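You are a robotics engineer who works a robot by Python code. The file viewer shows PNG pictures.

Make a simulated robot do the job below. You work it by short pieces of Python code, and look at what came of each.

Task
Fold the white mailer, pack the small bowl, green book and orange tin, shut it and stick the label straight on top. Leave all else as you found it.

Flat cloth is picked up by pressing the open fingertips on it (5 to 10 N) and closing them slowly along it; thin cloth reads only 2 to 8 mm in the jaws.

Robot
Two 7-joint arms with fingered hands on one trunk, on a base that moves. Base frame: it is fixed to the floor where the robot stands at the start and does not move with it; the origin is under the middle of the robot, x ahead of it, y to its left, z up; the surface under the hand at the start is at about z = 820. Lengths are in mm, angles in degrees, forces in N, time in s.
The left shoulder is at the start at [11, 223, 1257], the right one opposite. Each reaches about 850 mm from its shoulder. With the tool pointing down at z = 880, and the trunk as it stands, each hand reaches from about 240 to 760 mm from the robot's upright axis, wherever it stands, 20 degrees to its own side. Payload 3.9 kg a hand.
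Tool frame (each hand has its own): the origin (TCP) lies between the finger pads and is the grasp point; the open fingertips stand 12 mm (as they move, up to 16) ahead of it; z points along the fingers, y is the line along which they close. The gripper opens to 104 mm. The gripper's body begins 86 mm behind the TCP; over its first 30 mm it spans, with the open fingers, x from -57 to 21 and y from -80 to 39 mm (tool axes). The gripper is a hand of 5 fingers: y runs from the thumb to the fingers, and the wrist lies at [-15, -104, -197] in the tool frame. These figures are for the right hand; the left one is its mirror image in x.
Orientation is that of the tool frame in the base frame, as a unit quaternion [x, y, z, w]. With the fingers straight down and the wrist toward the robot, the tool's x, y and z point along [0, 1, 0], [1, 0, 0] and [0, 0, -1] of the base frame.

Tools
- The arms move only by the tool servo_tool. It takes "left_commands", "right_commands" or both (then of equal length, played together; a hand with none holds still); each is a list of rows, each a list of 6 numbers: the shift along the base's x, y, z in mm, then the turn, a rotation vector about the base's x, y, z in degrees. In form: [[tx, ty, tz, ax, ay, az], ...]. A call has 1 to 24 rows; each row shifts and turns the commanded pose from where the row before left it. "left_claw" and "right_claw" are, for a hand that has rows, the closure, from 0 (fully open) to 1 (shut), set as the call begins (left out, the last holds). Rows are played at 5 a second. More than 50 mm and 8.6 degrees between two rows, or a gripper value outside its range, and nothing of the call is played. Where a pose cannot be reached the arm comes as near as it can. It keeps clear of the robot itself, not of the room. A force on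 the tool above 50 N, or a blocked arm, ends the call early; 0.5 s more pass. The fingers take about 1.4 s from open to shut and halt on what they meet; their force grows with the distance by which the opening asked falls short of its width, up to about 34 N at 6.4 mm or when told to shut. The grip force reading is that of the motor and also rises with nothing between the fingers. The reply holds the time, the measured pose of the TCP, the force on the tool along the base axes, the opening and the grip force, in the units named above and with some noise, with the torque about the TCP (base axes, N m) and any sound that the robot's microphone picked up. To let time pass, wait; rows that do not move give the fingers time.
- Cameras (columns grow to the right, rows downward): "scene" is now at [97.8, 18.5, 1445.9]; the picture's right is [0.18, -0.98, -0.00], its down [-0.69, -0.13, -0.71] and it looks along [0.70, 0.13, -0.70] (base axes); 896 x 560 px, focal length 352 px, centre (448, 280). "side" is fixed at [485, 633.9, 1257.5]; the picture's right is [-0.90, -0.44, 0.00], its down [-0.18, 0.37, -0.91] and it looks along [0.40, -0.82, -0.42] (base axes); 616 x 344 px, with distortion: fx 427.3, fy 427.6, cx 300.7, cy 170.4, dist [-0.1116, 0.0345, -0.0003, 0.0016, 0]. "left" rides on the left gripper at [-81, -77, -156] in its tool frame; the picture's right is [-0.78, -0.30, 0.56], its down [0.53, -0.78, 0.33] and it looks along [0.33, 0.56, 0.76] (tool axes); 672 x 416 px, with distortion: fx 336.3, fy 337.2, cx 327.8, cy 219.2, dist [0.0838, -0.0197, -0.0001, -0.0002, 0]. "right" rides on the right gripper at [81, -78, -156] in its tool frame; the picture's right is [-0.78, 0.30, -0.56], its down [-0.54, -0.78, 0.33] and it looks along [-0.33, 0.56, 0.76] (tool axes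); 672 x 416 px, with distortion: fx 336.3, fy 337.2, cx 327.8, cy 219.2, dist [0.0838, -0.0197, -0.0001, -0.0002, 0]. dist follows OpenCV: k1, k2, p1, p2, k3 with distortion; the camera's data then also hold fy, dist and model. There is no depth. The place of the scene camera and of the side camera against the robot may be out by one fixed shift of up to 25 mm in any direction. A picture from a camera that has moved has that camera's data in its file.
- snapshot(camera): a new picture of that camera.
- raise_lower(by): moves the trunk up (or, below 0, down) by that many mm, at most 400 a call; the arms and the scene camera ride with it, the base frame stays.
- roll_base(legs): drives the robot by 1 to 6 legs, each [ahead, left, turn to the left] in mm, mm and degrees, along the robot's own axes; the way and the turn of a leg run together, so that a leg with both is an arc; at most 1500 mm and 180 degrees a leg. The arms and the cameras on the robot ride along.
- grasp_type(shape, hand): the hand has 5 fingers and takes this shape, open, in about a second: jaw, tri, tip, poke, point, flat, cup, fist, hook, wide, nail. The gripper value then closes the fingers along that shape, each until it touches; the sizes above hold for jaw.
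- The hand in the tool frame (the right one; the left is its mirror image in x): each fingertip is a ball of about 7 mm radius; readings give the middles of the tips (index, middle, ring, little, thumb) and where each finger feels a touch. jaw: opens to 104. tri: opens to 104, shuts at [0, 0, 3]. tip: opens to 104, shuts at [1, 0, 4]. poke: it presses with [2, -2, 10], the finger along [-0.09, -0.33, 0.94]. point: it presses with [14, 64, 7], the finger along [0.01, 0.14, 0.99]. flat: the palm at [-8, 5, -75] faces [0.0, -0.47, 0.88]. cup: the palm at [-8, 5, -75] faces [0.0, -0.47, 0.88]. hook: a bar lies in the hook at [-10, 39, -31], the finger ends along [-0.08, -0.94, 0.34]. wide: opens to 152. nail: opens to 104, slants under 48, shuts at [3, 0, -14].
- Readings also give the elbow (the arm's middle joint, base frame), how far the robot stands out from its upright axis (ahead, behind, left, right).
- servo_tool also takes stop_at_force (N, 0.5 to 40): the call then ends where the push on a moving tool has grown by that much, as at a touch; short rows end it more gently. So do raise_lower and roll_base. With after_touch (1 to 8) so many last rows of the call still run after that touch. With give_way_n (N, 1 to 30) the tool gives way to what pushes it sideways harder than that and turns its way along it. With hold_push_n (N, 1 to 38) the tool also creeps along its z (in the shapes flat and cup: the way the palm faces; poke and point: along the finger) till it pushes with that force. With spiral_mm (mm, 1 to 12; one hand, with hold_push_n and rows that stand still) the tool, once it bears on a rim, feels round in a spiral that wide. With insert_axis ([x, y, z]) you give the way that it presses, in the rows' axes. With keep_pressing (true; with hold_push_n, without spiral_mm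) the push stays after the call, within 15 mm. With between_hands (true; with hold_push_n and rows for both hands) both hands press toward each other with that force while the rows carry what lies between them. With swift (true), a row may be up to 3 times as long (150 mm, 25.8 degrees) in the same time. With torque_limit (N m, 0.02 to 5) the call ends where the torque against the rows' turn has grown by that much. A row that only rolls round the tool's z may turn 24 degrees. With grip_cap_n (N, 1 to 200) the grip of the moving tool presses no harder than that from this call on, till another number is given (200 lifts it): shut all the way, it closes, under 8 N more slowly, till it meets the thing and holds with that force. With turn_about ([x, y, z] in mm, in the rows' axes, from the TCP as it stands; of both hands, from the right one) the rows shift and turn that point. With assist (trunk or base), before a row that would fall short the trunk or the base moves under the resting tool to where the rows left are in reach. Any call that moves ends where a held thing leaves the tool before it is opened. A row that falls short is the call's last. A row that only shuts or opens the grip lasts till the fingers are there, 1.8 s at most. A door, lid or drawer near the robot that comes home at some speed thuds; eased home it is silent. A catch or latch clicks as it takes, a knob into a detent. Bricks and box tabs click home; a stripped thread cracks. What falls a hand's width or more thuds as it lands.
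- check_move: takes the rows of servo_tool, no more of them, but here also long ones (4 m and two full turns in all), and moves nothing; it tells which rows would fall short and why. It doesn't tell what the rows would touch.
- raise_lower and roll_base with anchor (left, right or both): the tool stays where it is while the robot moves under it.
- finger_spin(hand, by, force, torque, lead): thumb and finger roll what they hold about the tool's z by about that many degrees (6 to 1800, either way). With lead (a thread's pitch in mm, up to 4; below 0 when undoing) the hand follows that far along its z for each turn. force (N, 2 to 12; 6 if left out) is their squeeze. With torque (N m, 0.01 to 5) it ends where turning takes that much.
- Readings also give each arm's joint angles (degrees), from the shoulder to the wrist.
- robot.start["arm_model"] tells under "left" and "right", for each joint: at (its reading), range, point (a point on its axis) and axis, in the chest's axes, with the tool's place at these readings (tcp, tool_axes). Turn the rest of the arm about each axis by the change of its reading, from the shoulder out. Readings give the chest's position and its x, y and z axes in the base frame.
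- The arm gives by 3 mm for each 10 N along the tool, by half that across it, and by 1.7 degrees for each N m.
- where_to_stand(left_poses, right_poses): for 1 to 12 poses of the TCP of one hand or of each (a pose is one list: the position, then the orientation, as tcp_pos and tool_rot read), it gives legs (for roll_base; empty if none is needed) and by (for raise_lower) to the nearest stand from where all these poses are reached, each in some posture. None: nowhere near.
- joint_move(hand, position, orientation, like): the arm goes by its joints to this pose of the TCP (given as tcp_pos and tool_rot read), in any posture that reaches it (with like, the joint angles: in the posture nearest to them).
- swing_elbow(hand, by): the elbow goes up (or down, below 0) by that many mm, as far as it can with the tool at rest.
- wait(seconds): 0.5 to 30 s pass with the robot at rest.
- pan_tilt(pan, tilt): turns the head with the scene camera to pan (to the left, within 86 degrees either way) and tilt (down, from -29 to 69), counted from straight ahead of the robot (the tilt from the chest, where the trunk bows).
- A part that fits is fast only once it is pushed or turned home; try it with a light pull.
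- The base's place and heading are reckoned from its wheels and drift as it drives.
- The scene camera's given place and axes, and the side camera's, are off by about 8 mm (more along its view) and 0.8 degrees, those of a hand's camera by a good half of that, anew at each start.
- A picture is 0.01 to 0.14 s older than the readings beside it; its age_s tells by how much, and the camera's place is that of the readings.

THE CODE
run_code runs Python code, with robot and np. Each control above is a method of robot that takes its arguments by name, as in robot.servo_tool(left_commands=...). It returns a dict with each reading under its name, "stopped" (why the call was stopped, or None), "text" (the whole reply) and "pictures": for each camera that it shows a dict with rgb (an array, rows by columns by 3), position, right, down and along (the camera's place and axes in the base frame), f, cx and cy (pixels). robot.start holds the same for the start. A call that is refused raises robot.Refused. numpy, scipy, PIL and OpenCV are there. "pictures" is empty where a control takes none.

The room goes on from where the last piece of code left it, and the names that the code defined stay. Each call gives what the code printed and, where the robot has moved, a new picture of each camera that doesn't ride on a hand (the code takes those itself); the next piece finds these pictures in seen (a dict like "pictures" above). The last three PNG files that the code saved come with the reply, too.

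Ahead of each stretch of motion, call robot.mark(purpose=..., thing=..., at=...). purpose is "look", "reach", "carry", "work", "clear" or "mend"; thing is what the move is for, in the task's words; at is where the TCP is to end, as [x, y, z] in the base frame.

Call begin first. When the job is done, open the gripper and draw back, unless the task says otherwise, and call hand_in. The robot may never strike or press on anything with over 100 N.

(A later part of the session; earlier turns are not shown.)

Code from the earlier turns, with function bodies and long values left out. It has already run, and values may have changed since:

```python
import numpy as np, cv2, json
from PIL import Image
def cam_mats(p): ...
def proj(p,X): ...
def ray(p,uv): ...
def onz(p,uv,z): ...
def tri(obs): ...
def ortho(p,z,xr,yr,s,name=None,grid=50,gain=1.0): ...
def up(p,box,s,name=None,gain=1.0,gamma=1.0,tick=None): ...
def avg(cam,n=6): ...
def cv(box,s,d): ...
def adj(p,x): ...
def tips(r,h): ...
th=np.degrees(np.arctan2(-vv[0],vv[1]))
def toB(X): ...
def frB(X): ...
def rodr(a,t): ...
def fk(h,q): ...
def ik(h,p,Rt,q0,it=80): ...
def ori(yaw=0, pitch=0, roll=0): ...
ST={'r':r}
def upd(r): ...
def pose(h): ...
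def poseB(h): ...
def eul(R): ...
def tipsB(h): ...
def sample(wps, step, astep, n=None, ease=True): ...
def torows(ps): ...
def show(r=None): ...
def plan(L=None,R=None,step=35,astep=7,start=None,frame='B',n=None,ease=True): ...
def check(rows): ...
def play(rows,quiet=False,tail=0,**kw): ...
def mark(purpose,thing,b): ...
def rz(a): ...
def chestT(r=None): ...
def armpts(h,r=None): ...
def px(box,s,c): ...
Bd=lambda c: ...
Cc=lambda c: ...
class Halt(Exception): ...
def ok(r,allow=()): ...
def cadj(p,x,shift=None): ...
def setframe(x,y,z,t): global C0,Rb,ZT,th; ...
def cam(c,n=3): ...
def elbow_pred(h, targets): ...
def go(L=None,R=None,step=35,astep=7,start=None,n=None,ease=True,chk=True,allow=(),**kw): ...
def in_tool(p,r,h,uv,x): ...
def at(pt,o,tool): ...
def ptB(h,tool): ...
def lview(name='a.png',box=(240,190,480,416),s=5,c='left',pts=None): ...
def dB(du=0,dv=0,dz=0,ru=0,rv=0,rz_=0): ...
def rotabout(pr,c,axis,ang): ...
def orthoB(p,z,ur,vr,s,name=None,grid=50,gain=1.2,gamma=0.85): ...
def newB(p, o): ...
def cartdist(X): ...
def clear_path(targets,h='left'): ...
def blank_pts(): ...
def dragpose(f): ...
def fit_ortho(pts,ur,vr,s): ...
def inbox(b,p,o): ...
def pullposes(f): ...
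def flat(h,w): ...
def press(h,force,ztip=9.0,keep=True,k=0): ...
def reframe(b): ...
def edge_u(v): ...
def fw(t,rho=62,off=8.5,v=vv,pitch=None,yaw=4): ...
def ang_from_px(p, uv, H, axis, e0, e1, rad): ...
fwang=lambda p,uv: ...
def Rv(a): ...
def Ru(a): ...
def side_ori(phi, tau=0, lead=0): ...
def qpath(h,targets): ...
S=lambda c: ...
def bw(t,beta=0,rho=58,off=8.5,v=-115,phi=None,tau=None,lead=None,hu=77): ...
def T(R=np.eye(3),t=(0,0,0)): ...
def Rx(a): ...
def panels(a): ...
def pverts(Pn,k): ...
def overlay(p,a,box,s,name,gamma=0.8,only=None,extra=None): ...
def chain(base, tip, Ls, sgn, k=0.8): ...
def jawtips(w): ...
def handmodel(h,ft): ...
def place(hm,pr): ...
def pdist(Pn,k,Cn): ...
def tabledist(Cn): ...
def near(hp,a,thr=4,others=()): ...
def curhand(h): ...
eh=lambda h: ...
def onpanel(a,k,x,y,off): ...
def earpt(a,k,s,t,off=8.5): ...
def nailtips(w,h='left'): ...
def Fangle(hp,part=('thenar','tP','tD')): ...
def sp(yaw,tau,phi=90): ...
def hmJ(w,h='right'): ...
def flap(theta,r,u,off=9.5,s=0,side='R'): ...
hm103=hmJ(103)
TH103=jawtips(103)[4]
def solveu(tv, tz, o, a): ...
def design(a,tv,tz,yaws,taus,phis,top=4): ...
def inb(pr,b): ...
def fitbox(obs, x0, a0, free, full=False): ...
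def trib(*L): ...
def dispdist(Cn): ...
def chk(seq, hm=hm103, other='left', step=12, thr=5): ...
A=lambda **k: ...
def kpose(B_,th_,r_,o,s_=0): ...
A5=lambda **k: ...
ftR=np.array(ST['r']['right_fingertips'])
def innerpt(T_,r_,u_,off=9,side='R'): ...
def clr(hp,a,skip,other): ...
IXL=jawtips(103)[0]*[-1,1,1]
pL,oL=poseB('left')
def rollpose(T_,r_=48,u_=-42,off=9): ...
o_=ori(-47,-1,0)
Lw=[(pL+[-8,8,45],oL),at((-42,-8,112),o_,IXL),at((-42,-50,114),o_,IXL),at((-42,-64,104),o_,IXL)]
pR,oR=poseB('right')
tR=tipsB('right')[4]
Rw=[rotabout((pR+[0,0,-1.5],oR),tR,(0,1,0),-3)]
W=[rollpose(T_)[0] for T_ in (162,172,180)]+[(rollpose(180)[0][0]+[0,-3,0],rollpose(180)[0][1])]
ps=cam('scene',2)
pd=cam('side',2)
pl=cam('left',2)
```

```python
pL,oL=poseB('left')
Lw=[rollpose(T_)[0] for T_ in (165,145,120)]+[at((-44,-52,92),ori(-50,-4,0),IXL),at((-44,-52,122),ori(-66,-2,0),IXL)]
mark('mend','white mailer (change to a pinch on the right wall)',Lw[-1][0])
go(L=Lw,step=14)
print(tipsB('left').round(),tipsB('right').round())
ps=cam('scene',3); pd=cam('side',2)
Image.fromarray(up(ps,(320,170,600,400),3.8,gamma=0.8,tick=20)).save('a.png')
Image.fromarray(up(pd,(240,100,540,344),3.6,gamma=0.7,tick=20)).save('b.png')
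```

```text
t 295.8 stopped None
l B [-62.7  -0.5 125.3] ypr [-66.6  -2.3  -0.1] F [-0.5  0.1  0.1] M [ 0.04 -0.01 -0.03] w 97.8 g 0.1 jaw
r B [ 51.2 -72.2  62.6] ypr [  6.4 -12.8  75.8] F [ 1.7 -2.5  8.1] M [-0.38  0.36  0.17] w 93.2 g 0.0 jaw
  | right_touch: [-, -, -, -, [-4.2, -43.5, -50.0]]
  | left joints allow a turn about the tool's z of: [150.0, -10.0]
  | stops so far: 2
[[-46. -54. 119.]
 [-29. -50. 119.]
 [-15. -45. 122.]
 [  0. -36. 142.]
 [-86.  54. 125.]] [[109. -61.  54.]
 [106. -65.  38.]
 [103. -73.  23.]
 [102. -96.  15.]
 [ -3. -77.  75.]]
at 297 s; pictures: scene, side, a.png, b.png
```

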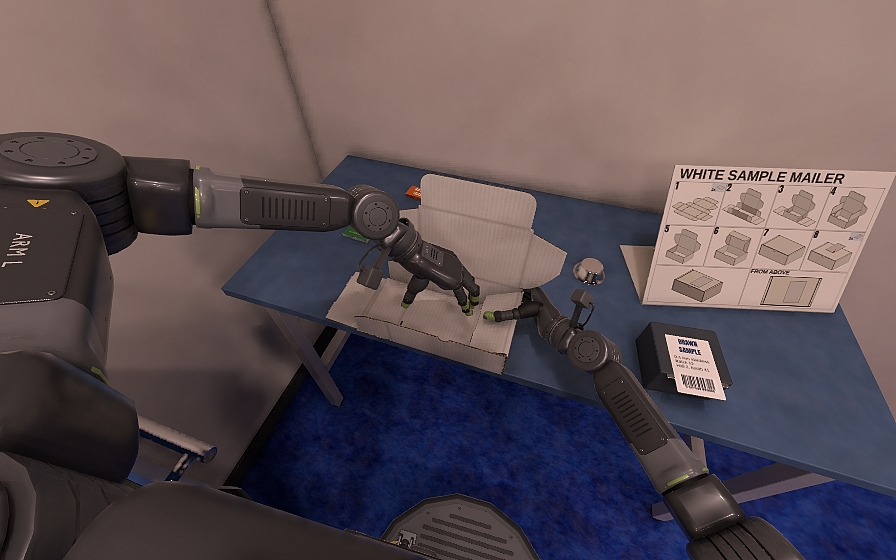

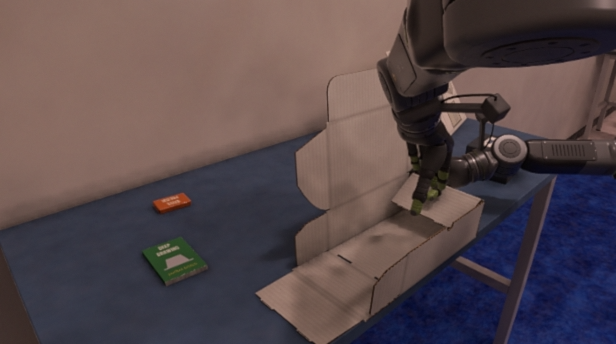

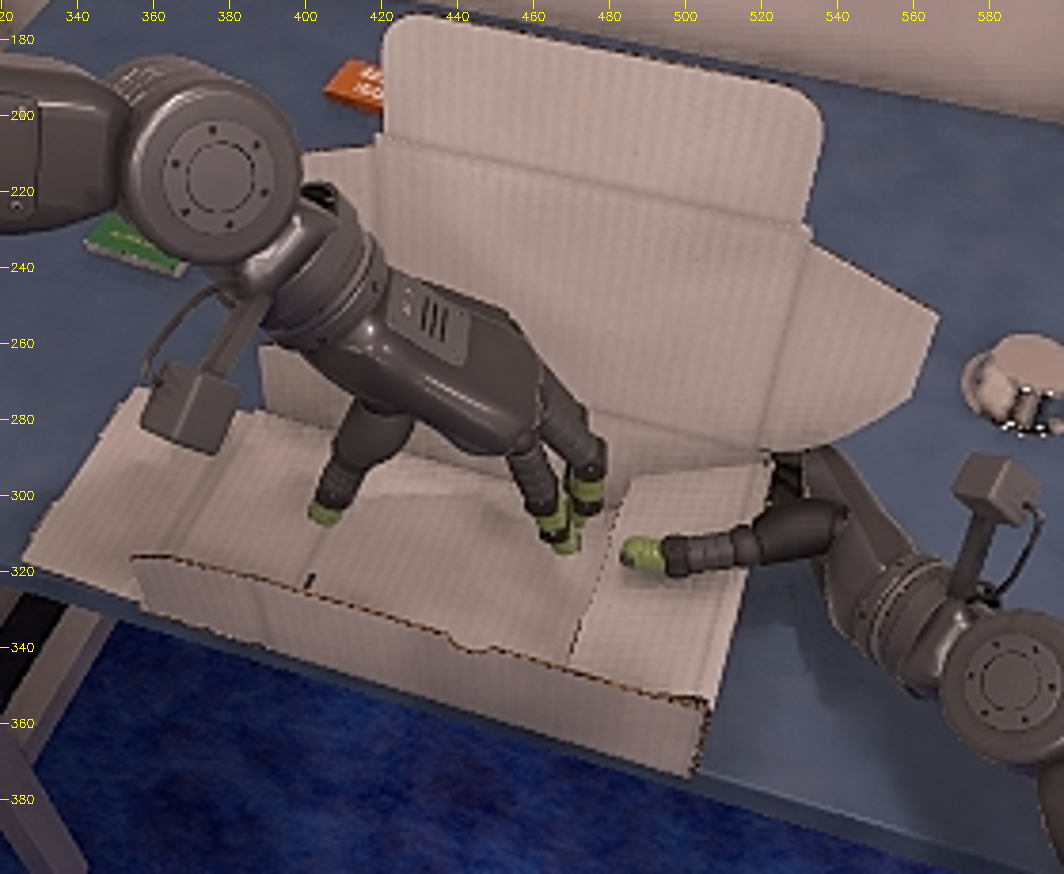

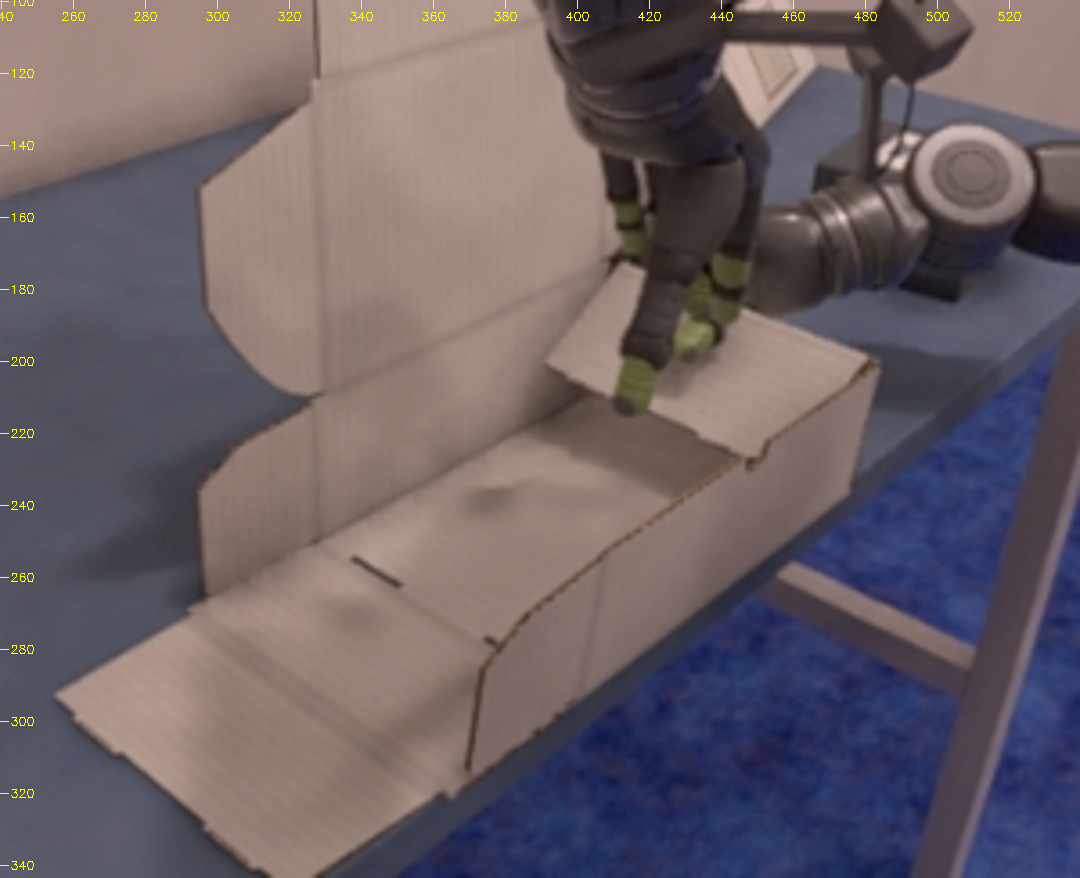

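```python
obs=[(ps,(320,170),3.8,[('base',-76.5,-119,690,777),('front',77,118,706,701),('inL',74.5,71,22,557),('inL',74.5,-71,137,388),('eFL',72,-60,132,556),('lid',150,-110,811,230),('lid',150,110,375,135),('dR',68,119,940,317),('inR',74.5,71,632,479),('base',-26,112.5,312,575),('eBL',72,-60,259,346),('outR',78,78.5,768,459)]),
     (pd,(240,100),3.6,[('inR',74.5,71,547,363),('front',77,118,879,368),('base',-76.5,-119,849,493),('base',56,112.5,353,559),('base',26,112.5,402,586)])]
x,a=fitbox(obs,(-10,-10,7),A5(sR=105,iR=5),['F','B','oR','iR'])
reframe(x[:3]); a6=a; print(th,[round(edge_u(v),1) for v in (-270,-200,0,100,200,270)]); show(); print(tipsB('right').round())
```

```text
pose [-12.5 -13.4   9. ] {'F': 89.2, 'B': 85.9, 'oR': 89.7, 'iR': 11.8} rms 5.15 max 27.6
-21.36969741117037 [np.float64(-72.2), np.float64(-73.3), np.float64(-76.4), np.float64(-78.0), np.float64(-79.6), np.float64(-80.7)]
t 295.8 stopped None
l B [-47.6  20.5 125.3] ypr [-75.6  -2.3  -0.1] F [-0.5  0.2  0.1] M [ 0.04 -0.02 -0.03] w 97.8 g 0.1 jaw
r B [ 53.7 -68.1  62.6] ypr [ -2.6 -12.8  75.8] F [ 1.3 -2.7  8.1] M [-0.32  0.41  0.17] w 93.2 g 0.0 jaw
  | right_touch: [-, -, -, -, [-4.2, -43.5, -50.0]]
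  | left joints allow a turn about the tool's z of: [150.0, -10.0]
  | stops so far: 2
[[ 113.  -66.   54.]
 [ 109.  -69.   38.]
 [ 105.  -77.   23.]
 [ 100. -100.   15.]
 [  -1.  -64.   75.]]
at 297 s; pictures: none, as the robot has not moved
```

```python
overlay(ps,a6,(320,170,600,400),3.8,'a.png')
def tiptips(w,h='left'):
    T_=nailtips(w,h); return T_
hmT=handmodel('left',tiptips(42)); hpR=curhand('right')
for u_ in (-42,-50):
  for tilt in (0,8):
    for z_ in (75,62,52,42):
        o=Rv(-tilt)@ori(-90,0,0); pr=(np.array([u_,-102.,z_]),o)
        print(u_,tilt,z_,near(place(hmT,pr),A5(sR=105,iR=15),thr=6,others=[hpR]))
oPin=Rv(-5)@ori(-90,0,0); print(oPin[:,2])
qpath('left',[(np.array([-48,-60,125.]),oPin),(np.array([-48,-102,110.]),oPin),(np.array([-48,-102,45.]),oPin)])
check(plan(L=[(np.array([-48,-60,125.]),oPin),(np.array([-48,-102,110.]),oPin),(np.array([-48,-102,45.]),oPin)],step=20));
```

```text
-42 0 75 eFR:{iD: 1} outR:{iD: 0} stripR:{iD: 2} hand:lP-thenar 8
-42 0 62 eFR:{iD: 1} outR:{iD: 0} inR:{tD: -5} hand:lP-thenar -3
-42 0 52 eFR:{iD: 1, mM: 1, mD: 6} outR:{iD: 0, mM: -2, mD: 6, rP: 1, rM: 1, lP: 6, lM: 6} stripR:{mM: -2, mD: 0, rP: 1, rM: 1, lP: 6, lM: 6} inR:{mM: -1, mD: 0, rM: 3, tD: -5} hand:lP-tP -10
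-42 0 42 eFR:{iD: 1, mP: 6, mM: -6, mD: 3, rP: 2, rM: 1} outR:{iD: 0, mP: 4, mM: -5, mD: 5, rP: -4, rM: -6, lP: -2, lM: -2} stripR:{mP: 4, mM: -6, mD: -1, rP: -4, rM: -9, rD: 6, lP: -4, lM: -4} inR:{mM: -8, mD: -8, rP: 2, rM: -6, rD: 1, lP: -3, lM: -3, tP: 1, tD: -6} hand:lP-tP -14
-42 8 75 eFR:{iD: 1} outR:{iD: 0} stripR:{iD: 2} hand:lP-thenar 15
-42 8 62 eFR:{iD: 1} outR:{iD: 0} inR:{tD: -5} hand:lP-thenar 4
-42 8 52 eFR:{iD: 1, mM: 2} outR:{iD: 0, mM: -1, mD: 6, rP: 4, rM: 4} stripR:{mM: -1, mD: 1, rP: 4, rM: 4} inR:{mM: 0, mD: 1, rM: 6, tD: -5} hand:lP-thenar -3
-42 8 42 eFR:{iD: 1, mP: 6, mM: -6, mD: 3, rP: 2, rM: 1} outR:{iD: 0, mP: 4, mM: -5, mD: 5, rP: -4, rM: -5, lP: 2, lM: 2} stripR:{mP: 4, mM: -7, mD: -1, rP: -4, rM: -6, lP: 1, lM: 1} inR:{mM: -8, mD: -8, rP: 3, rM: -4, rD: 4, lP: 2, lM: 2, tP: 1, tD: -6} hand:lP-tP -8
-50 0 75 eFR:{iD: 1} outR:{iD: 0} stripR:{iD: 2} hand:lP-thenar 11
-50 0 62 eFR:{iD: 1} outR:{iD: 0} inR:{tD: -5} hand:lP-thenar 1
-50 0 52 eFR:{iD: 1, mM: 0, mD: 6} outR:{iD: 0, mM: -2, mD: 6, rP: 1, rM: 1, lP: 6, lM: 6} stripR:{mM: -2, mD: 0, rP: 1, rM: 1, lP: 6, lM: 6} inR:{mM: -1, mD: 0, rM: 3, tD: -5} hand:lP-tP -5
-50 0 42 eFR:{iD: 1, mP: 6, mM: -6, mD: 3, rP: -1, rM: -3} outR:{iD: 0, mP: 4, mM: -5, mD: 5, rP: -4, rM: -6, lP: -2, lM: -2} stripR:{mP: 4, mM: -6, mD: -1, rP: -4, rM: -9, rD: 6, lP: -4, lM: -4} inR:{mM: -8, mD: -8, rP: 2, rM: -6, rD: 1, lP: -3, lM: -3, tP: 1, tD: -6} hand:lM-tP -7
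-50 8 75 eFR:{iD: 1} outR:{iD: 0} stripR:{iD: 2} hand:lP-thenar 19
-50 8 62 eFR:{iD: 1} outR:{iD: 0} inR:{tD: -5} hand:lP-thenar 9
-50 8 52 eFR:{iD: 1, mM: 1} outR:{iD: 0, mM: -1, mD: 6, rP: 4, rM: 4} stripR:{mM: -1, mD: 1, rP: 4, rM: 4} inR:{mM: 0, mD: 1, rM: 6, tD: -5} hand:lP-thenar 3
-50 8 42 eFR:{iD: 1, mP: 6, mM: -6, mD: 3, rP: 0, rM: -2} outR:{iD: 0, mP: 4, mM: -5, mD: 5, rP: -4, rM: -5, lP: 2, lM: 2} stripR:{mP: 4, mM: -7, mD: -1, rP: -4, rM: -6, lP: 1, lM: 1} inR:{mM: -8, mD: -8, rP: 3, rM: -4, rD: 4, lP: 2, lM: 2, tP: 1, tD: -6} hand:lP-tP -0
[ 0.08715574  0.         -0.9961947 ]
[-48. -60. 125.] q [ 77.  40. -96.  99. 100. -46. -46.] err 0.0 elbow [-229.  279.  393.] J6 [-50.  45. 323.]
[ -48. -102.  110.] q [ 73.  33. -93.  96.  93. -46. -40.] err 0.0 elbow [-213.  251.  370.] J6 [-50.   3. 308.]
[ -48. -102.   45.] q [ 62.  31. -88.  90.  88. -45. -46.] err 0.0 elbow [-227.  237.  317.] J6 [-50.   3. 243.]
CHECK: every row is in reach
left fingertips at the last pose, as now bent (base frame): [[494.0, -130.0, 862.0], [508.0, -139.0, 864.0], [523.0, -145.0, 868.0], [537.0, -148.0, 889.0], [541.0, -25.0, 865.0]]
at 299 s; pictures: scene, side, a.png
```

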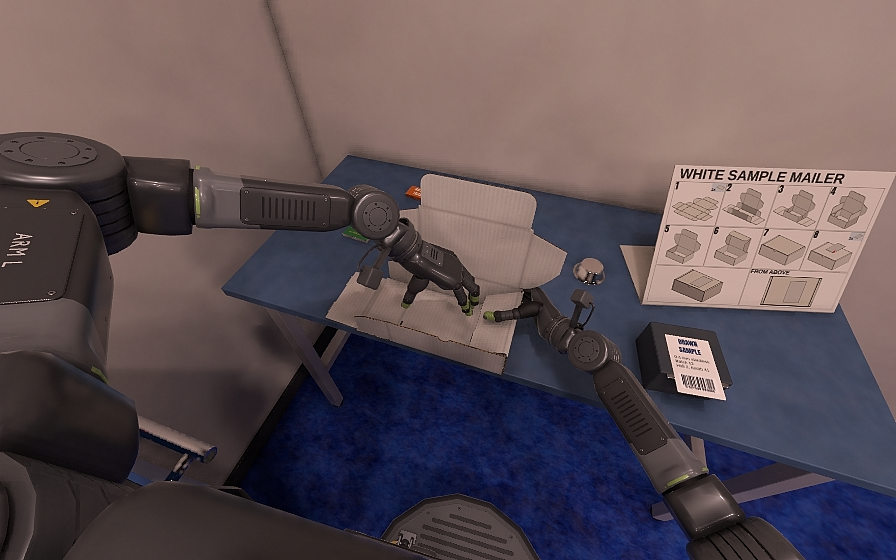

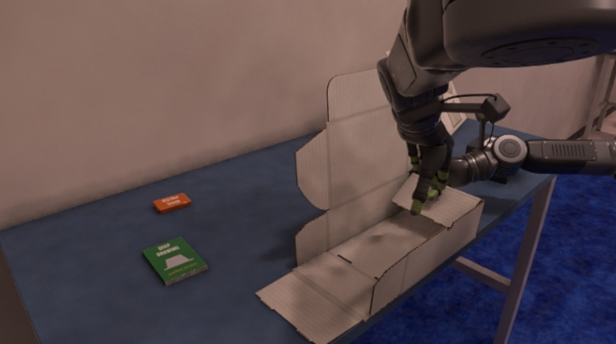

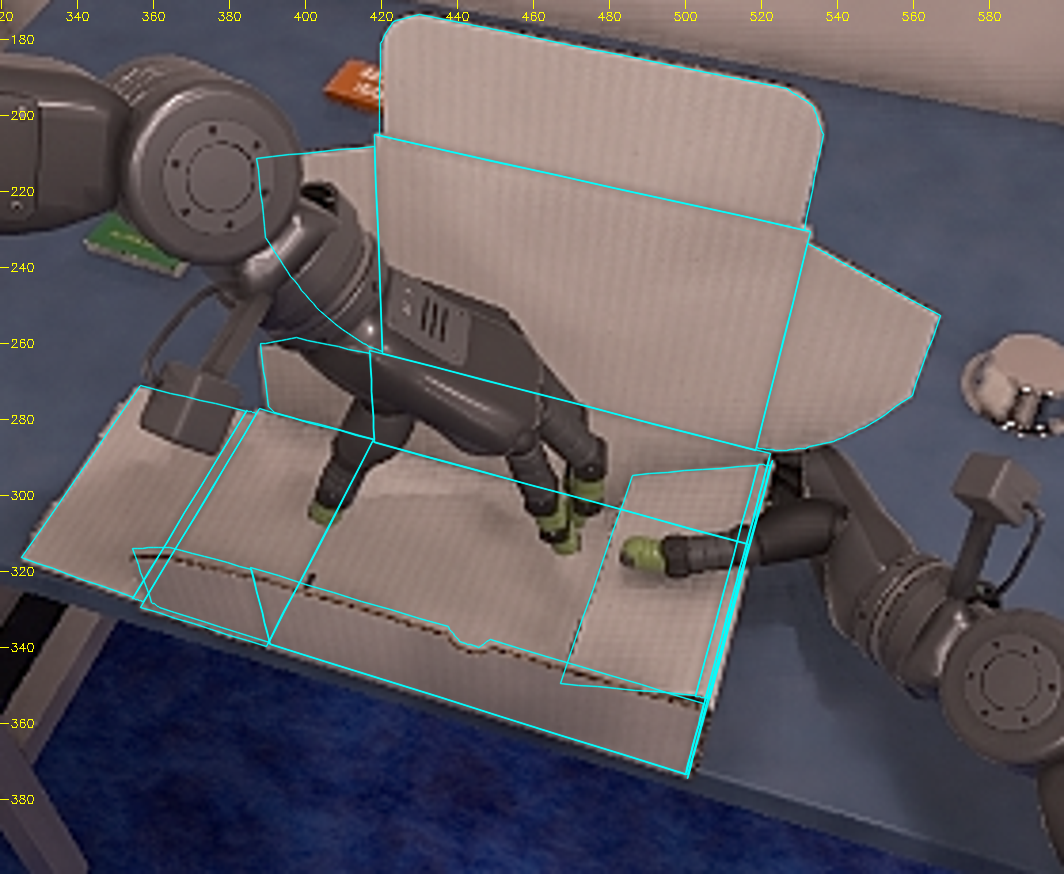

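```python
hm38=hmJ(38,'left'); oJ=ori(-90,0,0)
for z_ in (100,80,68,62):
    pr=(np.array([-55,-105.,z_]),oJ); print(z_,near(place(hm38,pr),A5(sR=105,iR=15),thr=7,others=[hpR]))
pR,oR=poseB('right'); ftR=np.array(ST['r']['right_fingertips'])
R2=at((48,-123,88),sp(0,18,80),TH103); print(R2[0].round(),near(place(hm103,R2),A5(sR=105,iR=15),thr=8,others=[place(hm38,(np.array([-55,-105.,62]),oJ))]),(dispdist(place(hm103,R2)[0])-hm103[1]).min().round())
for z_,u_,i_ in ((45,-48,38),(24,-42,50)):
    pr=(np.array([u_,-105.,z_]),oJ); print(z_,near(place(hm38,pr),A5(sR=105,iR=i_),thr=7,others=[place(hm103,R2)]))
print(near(place(hmJ(9,'left'),(np.array([-42,-116.,24]),oJ)),A5(sR=90,iR=90),thr=7,others=[place(hm103,R2)]))
chk([(A5(sR=105,iR=15),(pR,oR)),(A5(sR=105,iR=15),(pR+[3,-6,7],oR)),(A5(sR=105,iR=15),(pR+[15,-45,12],sp(5,15,77))),(A5(sR=105,iR=15),(R2[0]+[0,0,6],R2[1]))],other=None)
```

```text
100 hand:lD-thenar 12
80 eFR:{iD: 5, mD: 5, rD: 7} outR:{iD: 3, mD: 4, rD: 4} stripR:{iD: 4, mD: 4, rD: 4} hand:lD-thenar 1
68 eFR:{iD: 5, mD: 5, rD: 6} outR:{iD: 3, mD: 4, rD: 4, lD: 5} stripR:{lD: 5} inR:{tD: -2} hand:lD-thenar 1
62 eFR:{iD: 5, mD: 5, rD: 6} outR:{iD: 3, mD: 4, rD: 4, lD: 5} stripR:{lD: 5} inR:{tD: -7} hand:lM-thenar 3
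[ 106. -128.   79.] eBR:{tD: 4} outR:{tD: 1} stripR:{tD: 1} inR:{tD: 6} 30.0
45 eFR:{iD: 5, mD: 5, rD: 6, lD: 6} outR:{iD: 3, mD: 4, rD: 4, lD: 5} inR:{tD: -2}
24 eFR:{iD: 5, mD: 5, rD: 6} outR:{iD: 3, mD: 4, rD: 4, lD: 5} inR:{tD: -1}
eFR:{iD: 1, mD: 2, rD: 2, lD: 5, tD: 5} eBR:{lD: 6} outR:{iD: 0, mD: 0, rD: 1, lD: 3, tD: 7} inR:{iD: 7, tD: 0}
[ 57. -74.  70.] back:{iP: 4} eBR:{iP: 5} dR:{iP: -1, palm: 0} outR:{thenar: 3, tP: 2} stripR:{thenar: 3, tP: 2} inR:{tP: 4} 
[ 60. -84.  71.] dR:{iP: 5, palm: 5} outR:{tP: 2} stripR:{tP: 2, tD: 5} inR:{tP: 3, tD: 5} 
[ 63. -94.  72.] outR:{tP: 1, tD: 2} stripR:{tP: 1, tD: 2} inR:{tP: 3, tD: 3} 
[  66. -103.   73.] outR:{tP: 4, tD: 1} stripR:{tP: 4, tD: 1} inR:{tD: 2} 
[  69. -113.   75.] outR:{tD: 1} stripR:{tD: 0} inR:{tD: 1} 
[  78. -117.   77.] outR:{tD: 2} stripR:{tD: 1} inR:{tD: 3} 
[  87. -121.   80.] outR:{tD: 3} stripR:{tD: 3} 
[  97. -124.   82.] outR:{tD: 4} stripR:{tD: 4}
at 299 s; pictures: none, as the robot has not moved
```

```python
oJ5=Rv(-5)@ori(-90,0,0)
Lw=[(np.array([-57,-45,135.]),Rv(-3)@ori(-85,0,0)),(np.array([-57,-100,125.]),oJ5),(np.array([-56,-106,100.]),oJ5)]
mark('reach','white mailer (right side wall)',(-55,-105,65))
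go(L=Lw,step=16,left_claw=1-38/104)
print(ST['r']['left_fingertips'],tipsB('left').round())
pl=cam('left',2)
overlay(pl,A5(sR=105,iR=12),(160,40,560,416),2.6,'a.png',only=['outR','stripR','inR','front']);
```

```text
t 302.1 stopped None
l B [ -54.  -106.4  101.6] ypr [-89.8  -0.1   5.1] F [ 0.8  0.1 -0.2] M [-0.01  0.05 -0.03] w 38.9 g 0.0 jaw
r B [ 53.9 -68.2  62.5] ypr [ -2.6 -12.8  76. ] F [ 0.5 -1.   9.4] M [-0.39  0.35  0.09] w 93.2 g 0.2 jaw
  | right_touch: [-, -, -, -, [-3.6, -44.5, -50.6]]
  | left joints allow a turn about the tool's z of: [150.0, -10.0]
  | stops so far: 2
[[-6.3, 25.9, 3.7], [10.5, 25.6, 3.8], [28.2, 26.1, 1.0], [42.1, 28.9, -12.2], [-0.1, -27.0, 3.1]] [[ -60. -132.   97.]
 [ -43. -132.   99.]
 [ -26. -132.  103.]
 [ -13. -135.  117.]
 [ -54.  -79.   99.]]
at 303 s; pictures: scene, side, a.png
```

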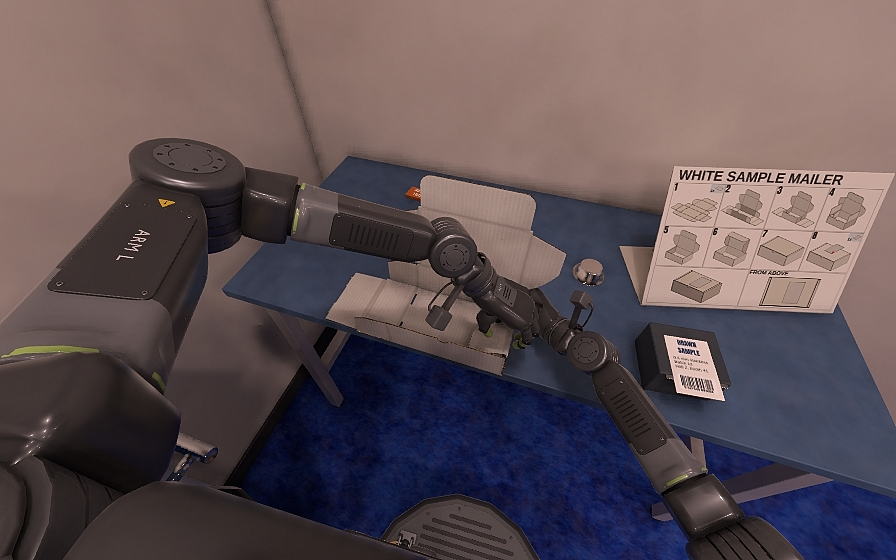

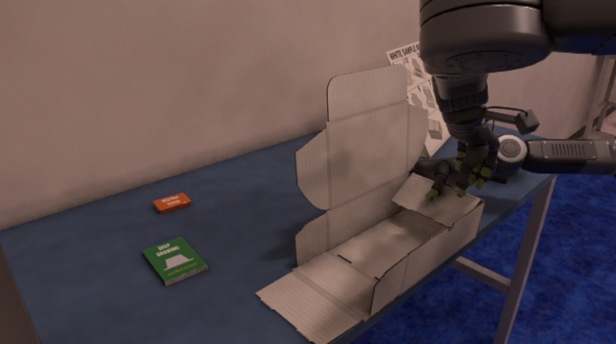

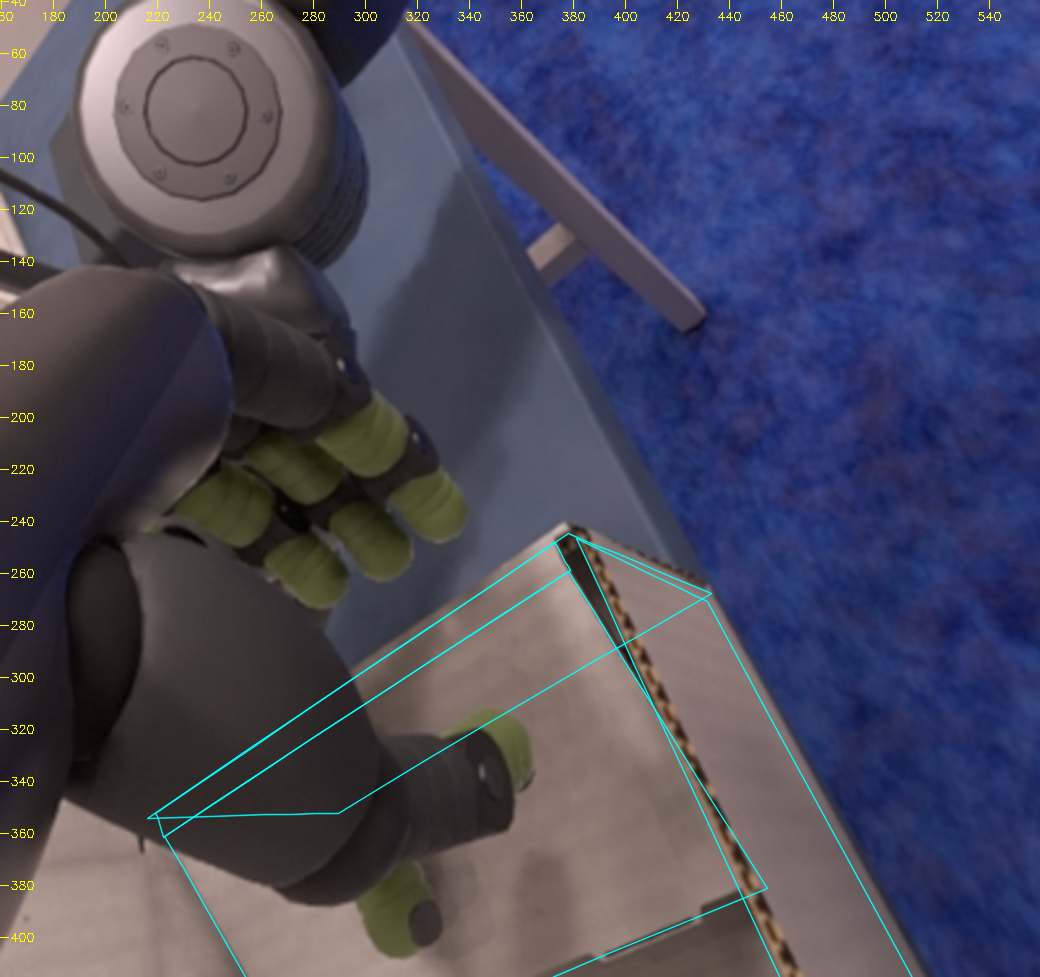

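```python
go(L=[(np.array([-55,-107.5,85.]),oJ5),(np.array([-53,-107,63.]),oJ5)],step=10,tail=1)
print(tipsB('left').round())
pR,oR=poseB('right')
mark('reach','white mailer (steady the right wall at its rear)',R2[0])
Rw=[(pR+[1,-6,10],oR),(pR+[8,-32,22],sp(5,15,77)),(R2[0]+[0,0,10],R2[1])]
go(R=Rw,step=14)
print(tipsB('right').round())
ps=cam('scene',2); pr_=cam('right',2)
overlay(pr_,A5(sR=105,iR=20),(100,140,520,416),2.6,'a.png',only=['outR','stripR','inR','back']);
```

```text
t 305.9 stopped None
l B [ -53.4 -106.9   64. ] ypr [-89.9   0.2   5.3] F [-0.8  1.6  2.2] M [ 0.01  0.02 -0.02] w 38.9 g 0.1 jaw
r B [ 53.9 -68.   62.2] ypr [ -2.6 -12.9  75.9] F [ 0.5 -2.6  8.5] M [-0.35  0.34  0.05] w 93.2 g 0.0 jaw
  | left_touch: [-, -, -, -, [-0.4, -23.4, 8.2]]
  | right_touch: [-, -, -, -, [-3.7, -44.4, -50.8]]
  | left joints allow a turn about the tool's z of: [150.0, 0.0]
  | stops so far: 2
[[ -59. -133.   60.]
 [ -43. -132.   61.]
 [ -25. -133.   66.]
 [ -13. -136.   80.]
 [ -53.  -80.   61.]]
t 309.1 stopped None
l B [ -53.1 -106.8   64.2] ypr [-89.9   0.2   5.3] F [1.3 1.  1.3] M [ 0.07 -0.01 -0.02] w 37.4 g 0.1 jaw
r B [  98.7 -128.    88. ] ypr [-3.  -8.9 71.9] F [-1.  -0.2 -0.5] M [-0.02  0.01  0.02] w 99.5 g 0.1 jaw
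  | left_touch: [-, -, -, -, [-1.1, -22.8, 9.2]]
  | right joints allow a turn about the tool's z of: [0.0, 0.0]
  | stops so far: 2
[[ 158. -126.   83.]
 [ 156. -131.   68.]
 [ 153. -139.   53.]
 [ 148. -163.   45.]
 [  39. -124.   97.]]
at 309 s; pictures: scene, side, a.png
```

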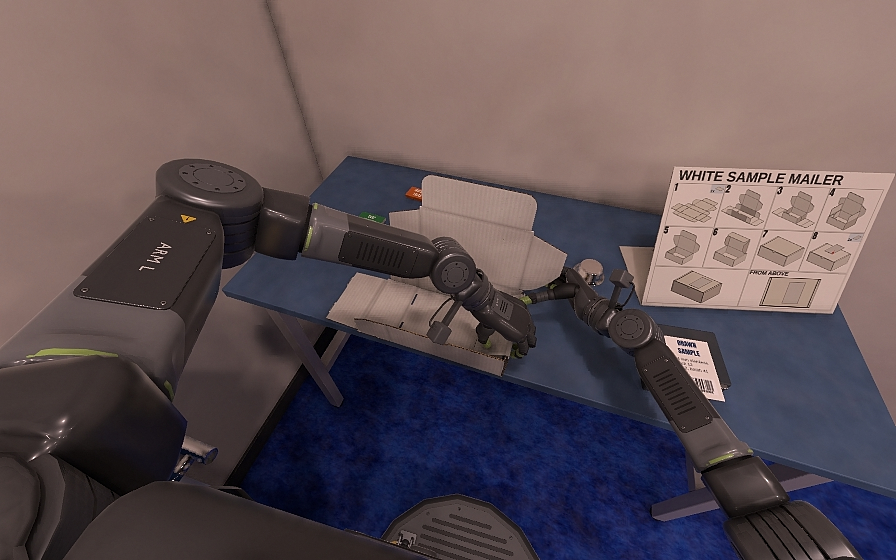

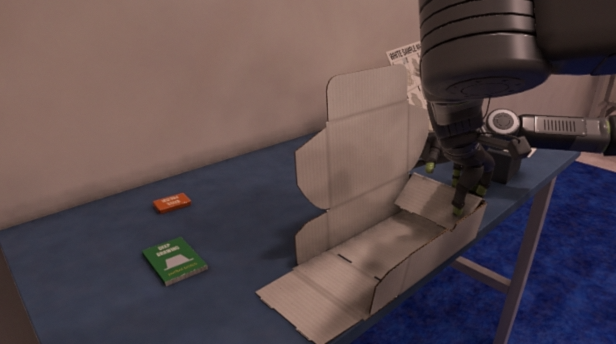

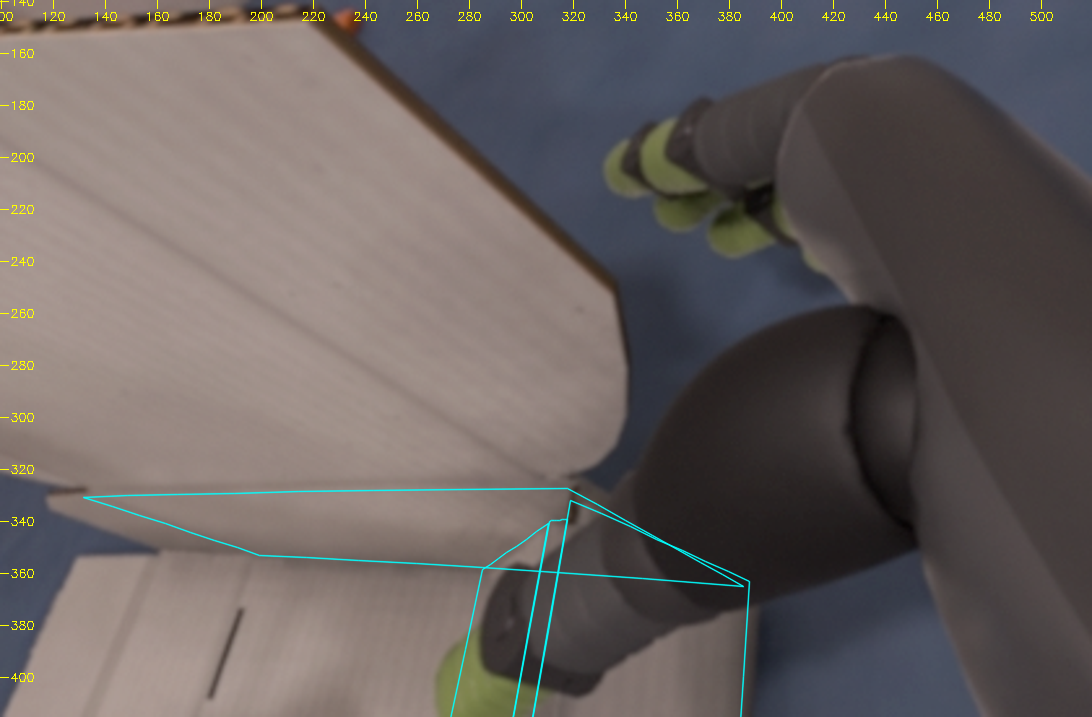

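```python
pR,oR=poseB('right'); tR=tipsB('right')[4]
mark('work','white mailer (steady the right wall at its rear)',pR+[5,2,-12])
r=ok(play({'right_commands':[dB(5,-5,-4),dB(0,0,-3),dB(0,0,-3),dB(0,0,-3),dB(0,0,-3),dB(0,0,-3)]},stop_at_force=7),allow=('force','touch','push'))
print(tipsB('right')[4].round(1))
pr_=cam('right',2)
overlay(pr_,A5(sR=105,iR=20),(100,140,520,416),2.6,'a.png',only=['outR','stripR','inR','back']);
```

```text
t 311.0 stopped None
l B [ -53.1 -106.8   64.1] ypr [-89.9   0.1   5.3] F [-0.5  1.6  0.9] M [-0.01  0.03  0.  ] w 37.4 g 0.0 jaw
r B [ 105.6 -133.4   69.7] ypr [-3.  -9.5 72.4] F [ 0.1 -2.1  3.8] M [0.08 0.3  0.07] w 99.5 g 0.1 jaw
  | left_touch: [-, -, -, -, [0.2, -22.6, 8.7]]
  | right_touch: [-, -, -, -, [-0.1, -59.7, 5.5]]
  | right joints allow a turn about the tool's z of: [0.0, 0.0]
  | stops so far: 2
[  46.2 -128.4   83. ]
at 311 s; pictures: scene, side, a.png
```

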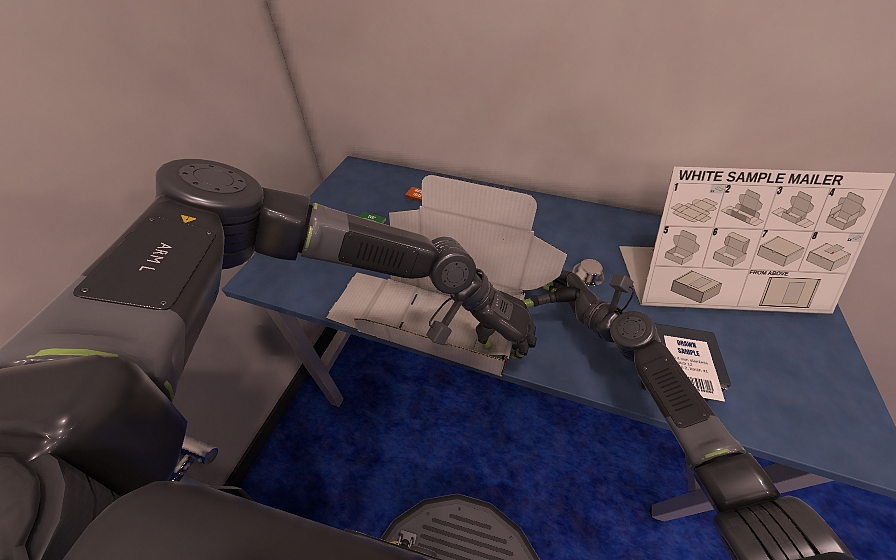

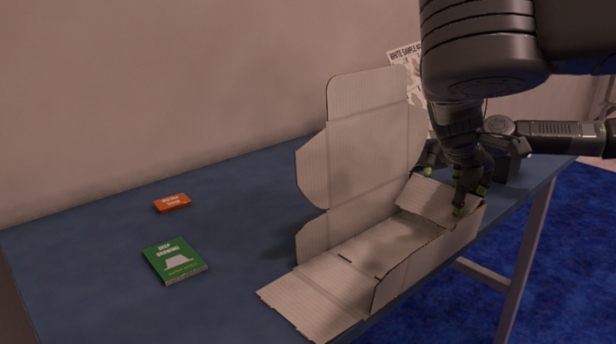

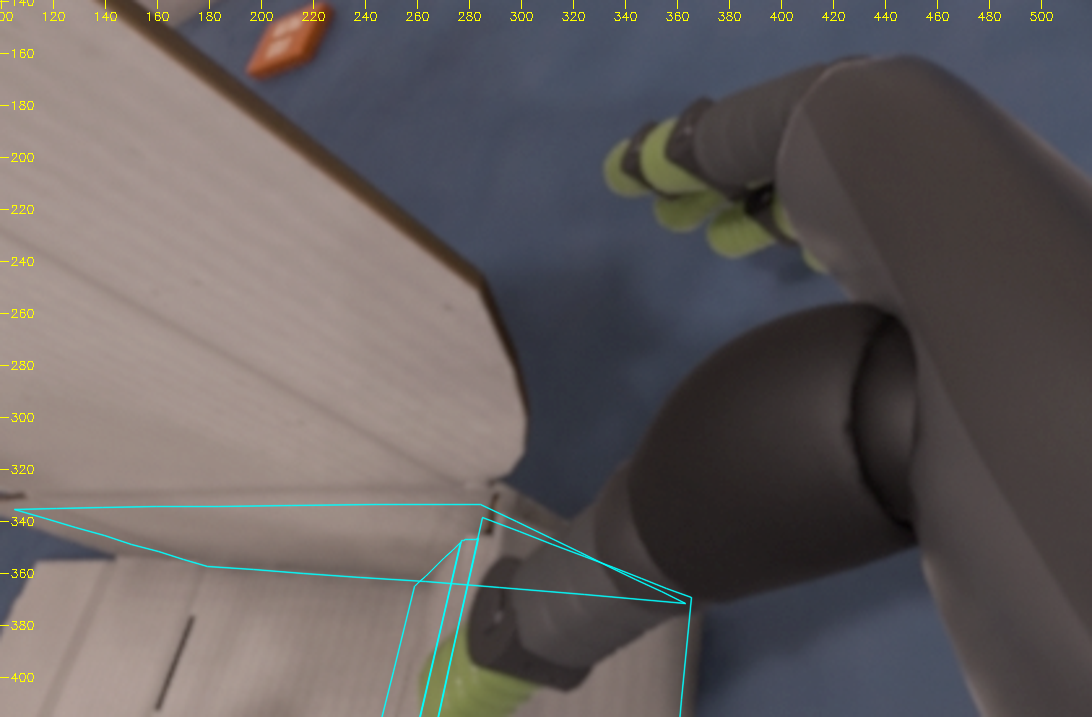

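```python
r=ok(play({'right_commands':[dB(0,1,-3),dB(0,2.5,-2),dB(0,2,0)]},quiet=True))
mark('work','white mailer (roll the right inner wall down)',(-42,-105,25))
go(L=[(np.array([-48,-105.5,45.]),Rv(-2)@oJ),(np.array([-42,-105,25.]),oJ)],step=8,tail=1)
print(tipsB('left').round(),tipsB('right')[4].round(1))
pl=cam('left',2); pd=cam('side',2)
Image.fromarray(up(pl,(160,40,560,416),2.6,gamma=0.7,tick=20)).save('a.png')
Image.fromarray(up(pd,(360,130,540,300),5.5,gamma=0.7,tick=20)).save('b.png')
```

```text
t 314.4 stopped None
l B [ -41.5 -105.5   24. ] ypr [-90.2  -0.   -0.4] F [-0.4  1.   0.6] M [ 0.04 -0.    0.04] w 38.9 g 0.0 jaw
r B [ 105.  -127.6   64. ] ypr [-3.1 -9.  72.1] F [-0.  -0.2  0.4] M [0.01 0.02 0.03] w 99.3 g 0.1 jaw
  | left_touch: [-, -, -, -, [-0.1, -21.1, 5.8]]
  | right_touch: [-, -, -, -, [2.5, -64.3, 5.6]]
  | left joints allow a turn about the tool's z of: [130.0, -10.0]
  | stops so far: 2
[[ -48. -131.   20.]
 [ -31. -131.   20.]
 [ -13. -132.   23.]
 [   1. -135.   36.]
 [ -42.  -79.   21.]] [  42.9 -125.1   73.6]
at 314 s; pictures: scene, side, a.png, b.png
```

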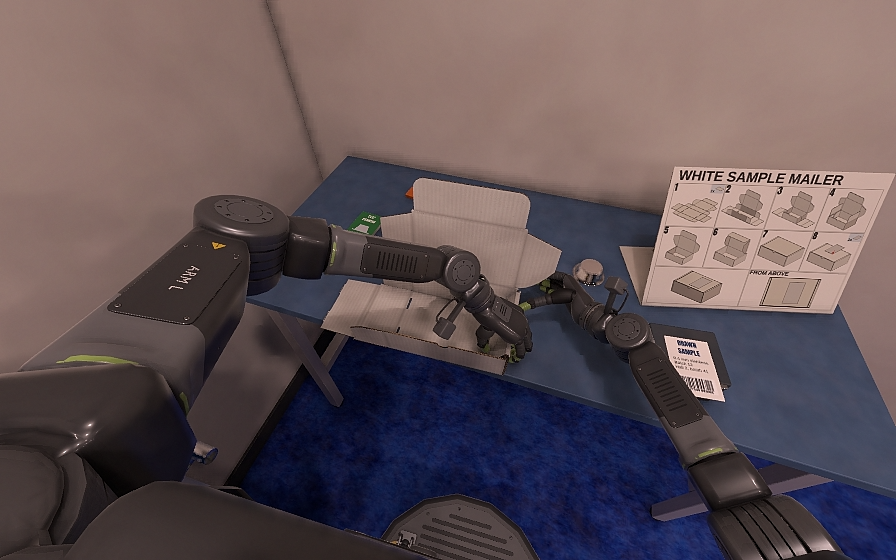

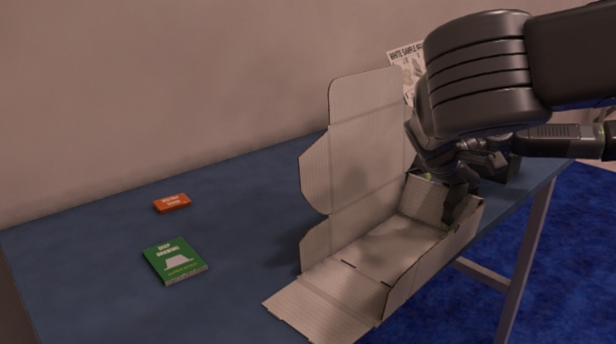

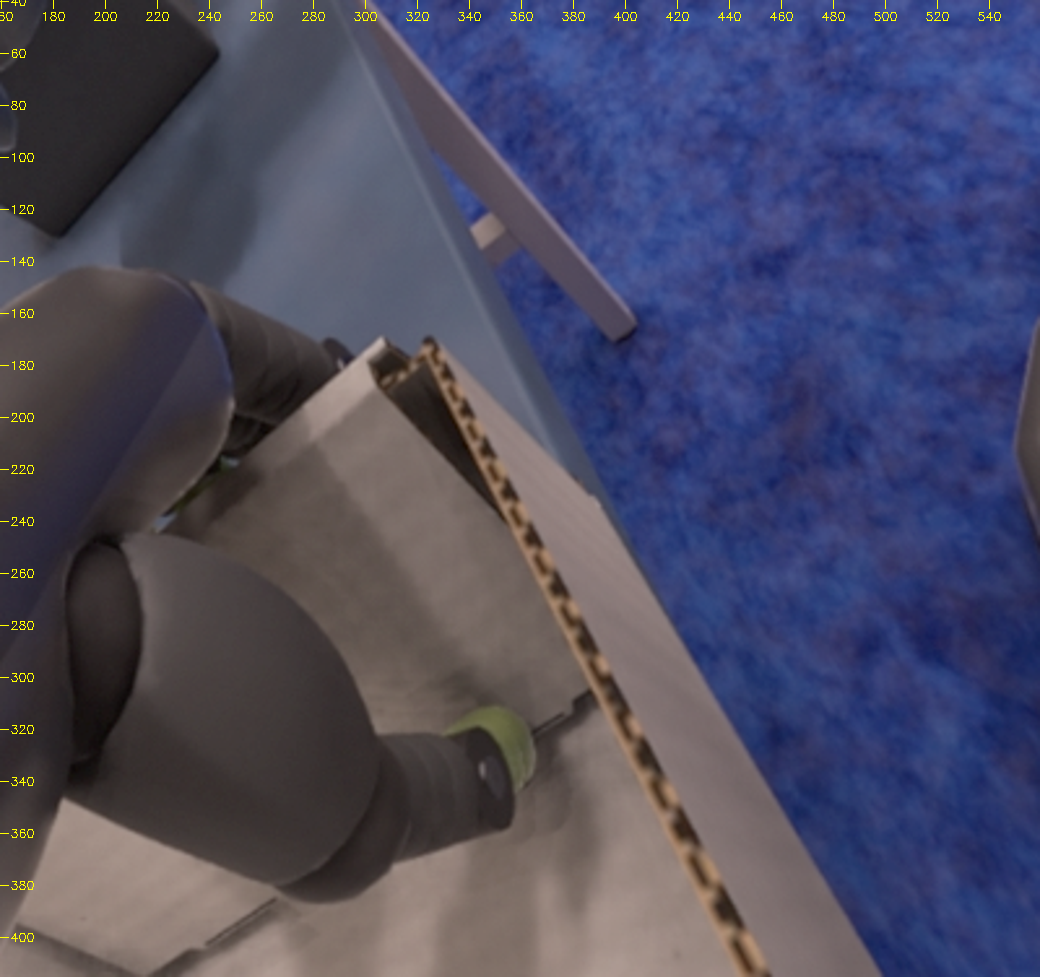

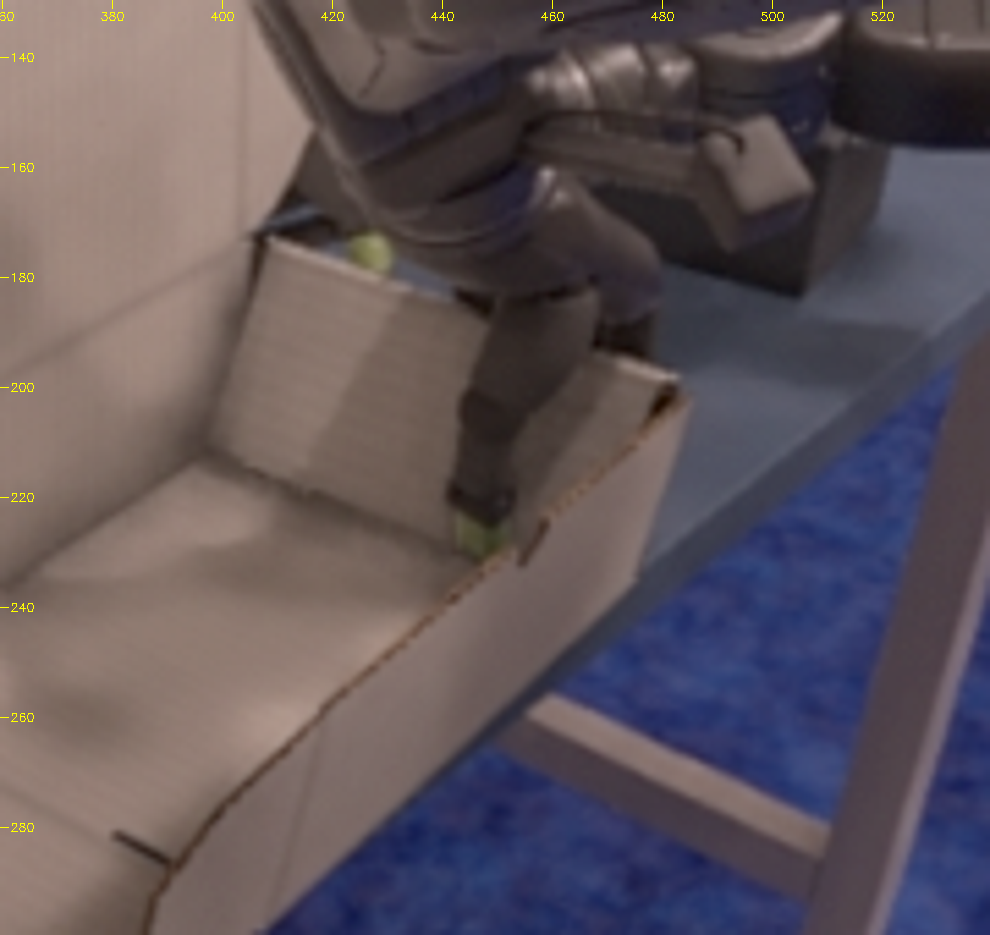

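```python
ps=cam('scene',3); pr_=cam('right',2)
Image.fromarray(up(ps,(300,170,600,400),3.6,gamma=0.8,tick=20)).save('a.png')
Image.fromarray(up(pr_,(100,200,420,416),3.2,gamma=0.7,tick=20)).save('b.png')
```

```text
at 314 s; pictures: a.png, b.png
```

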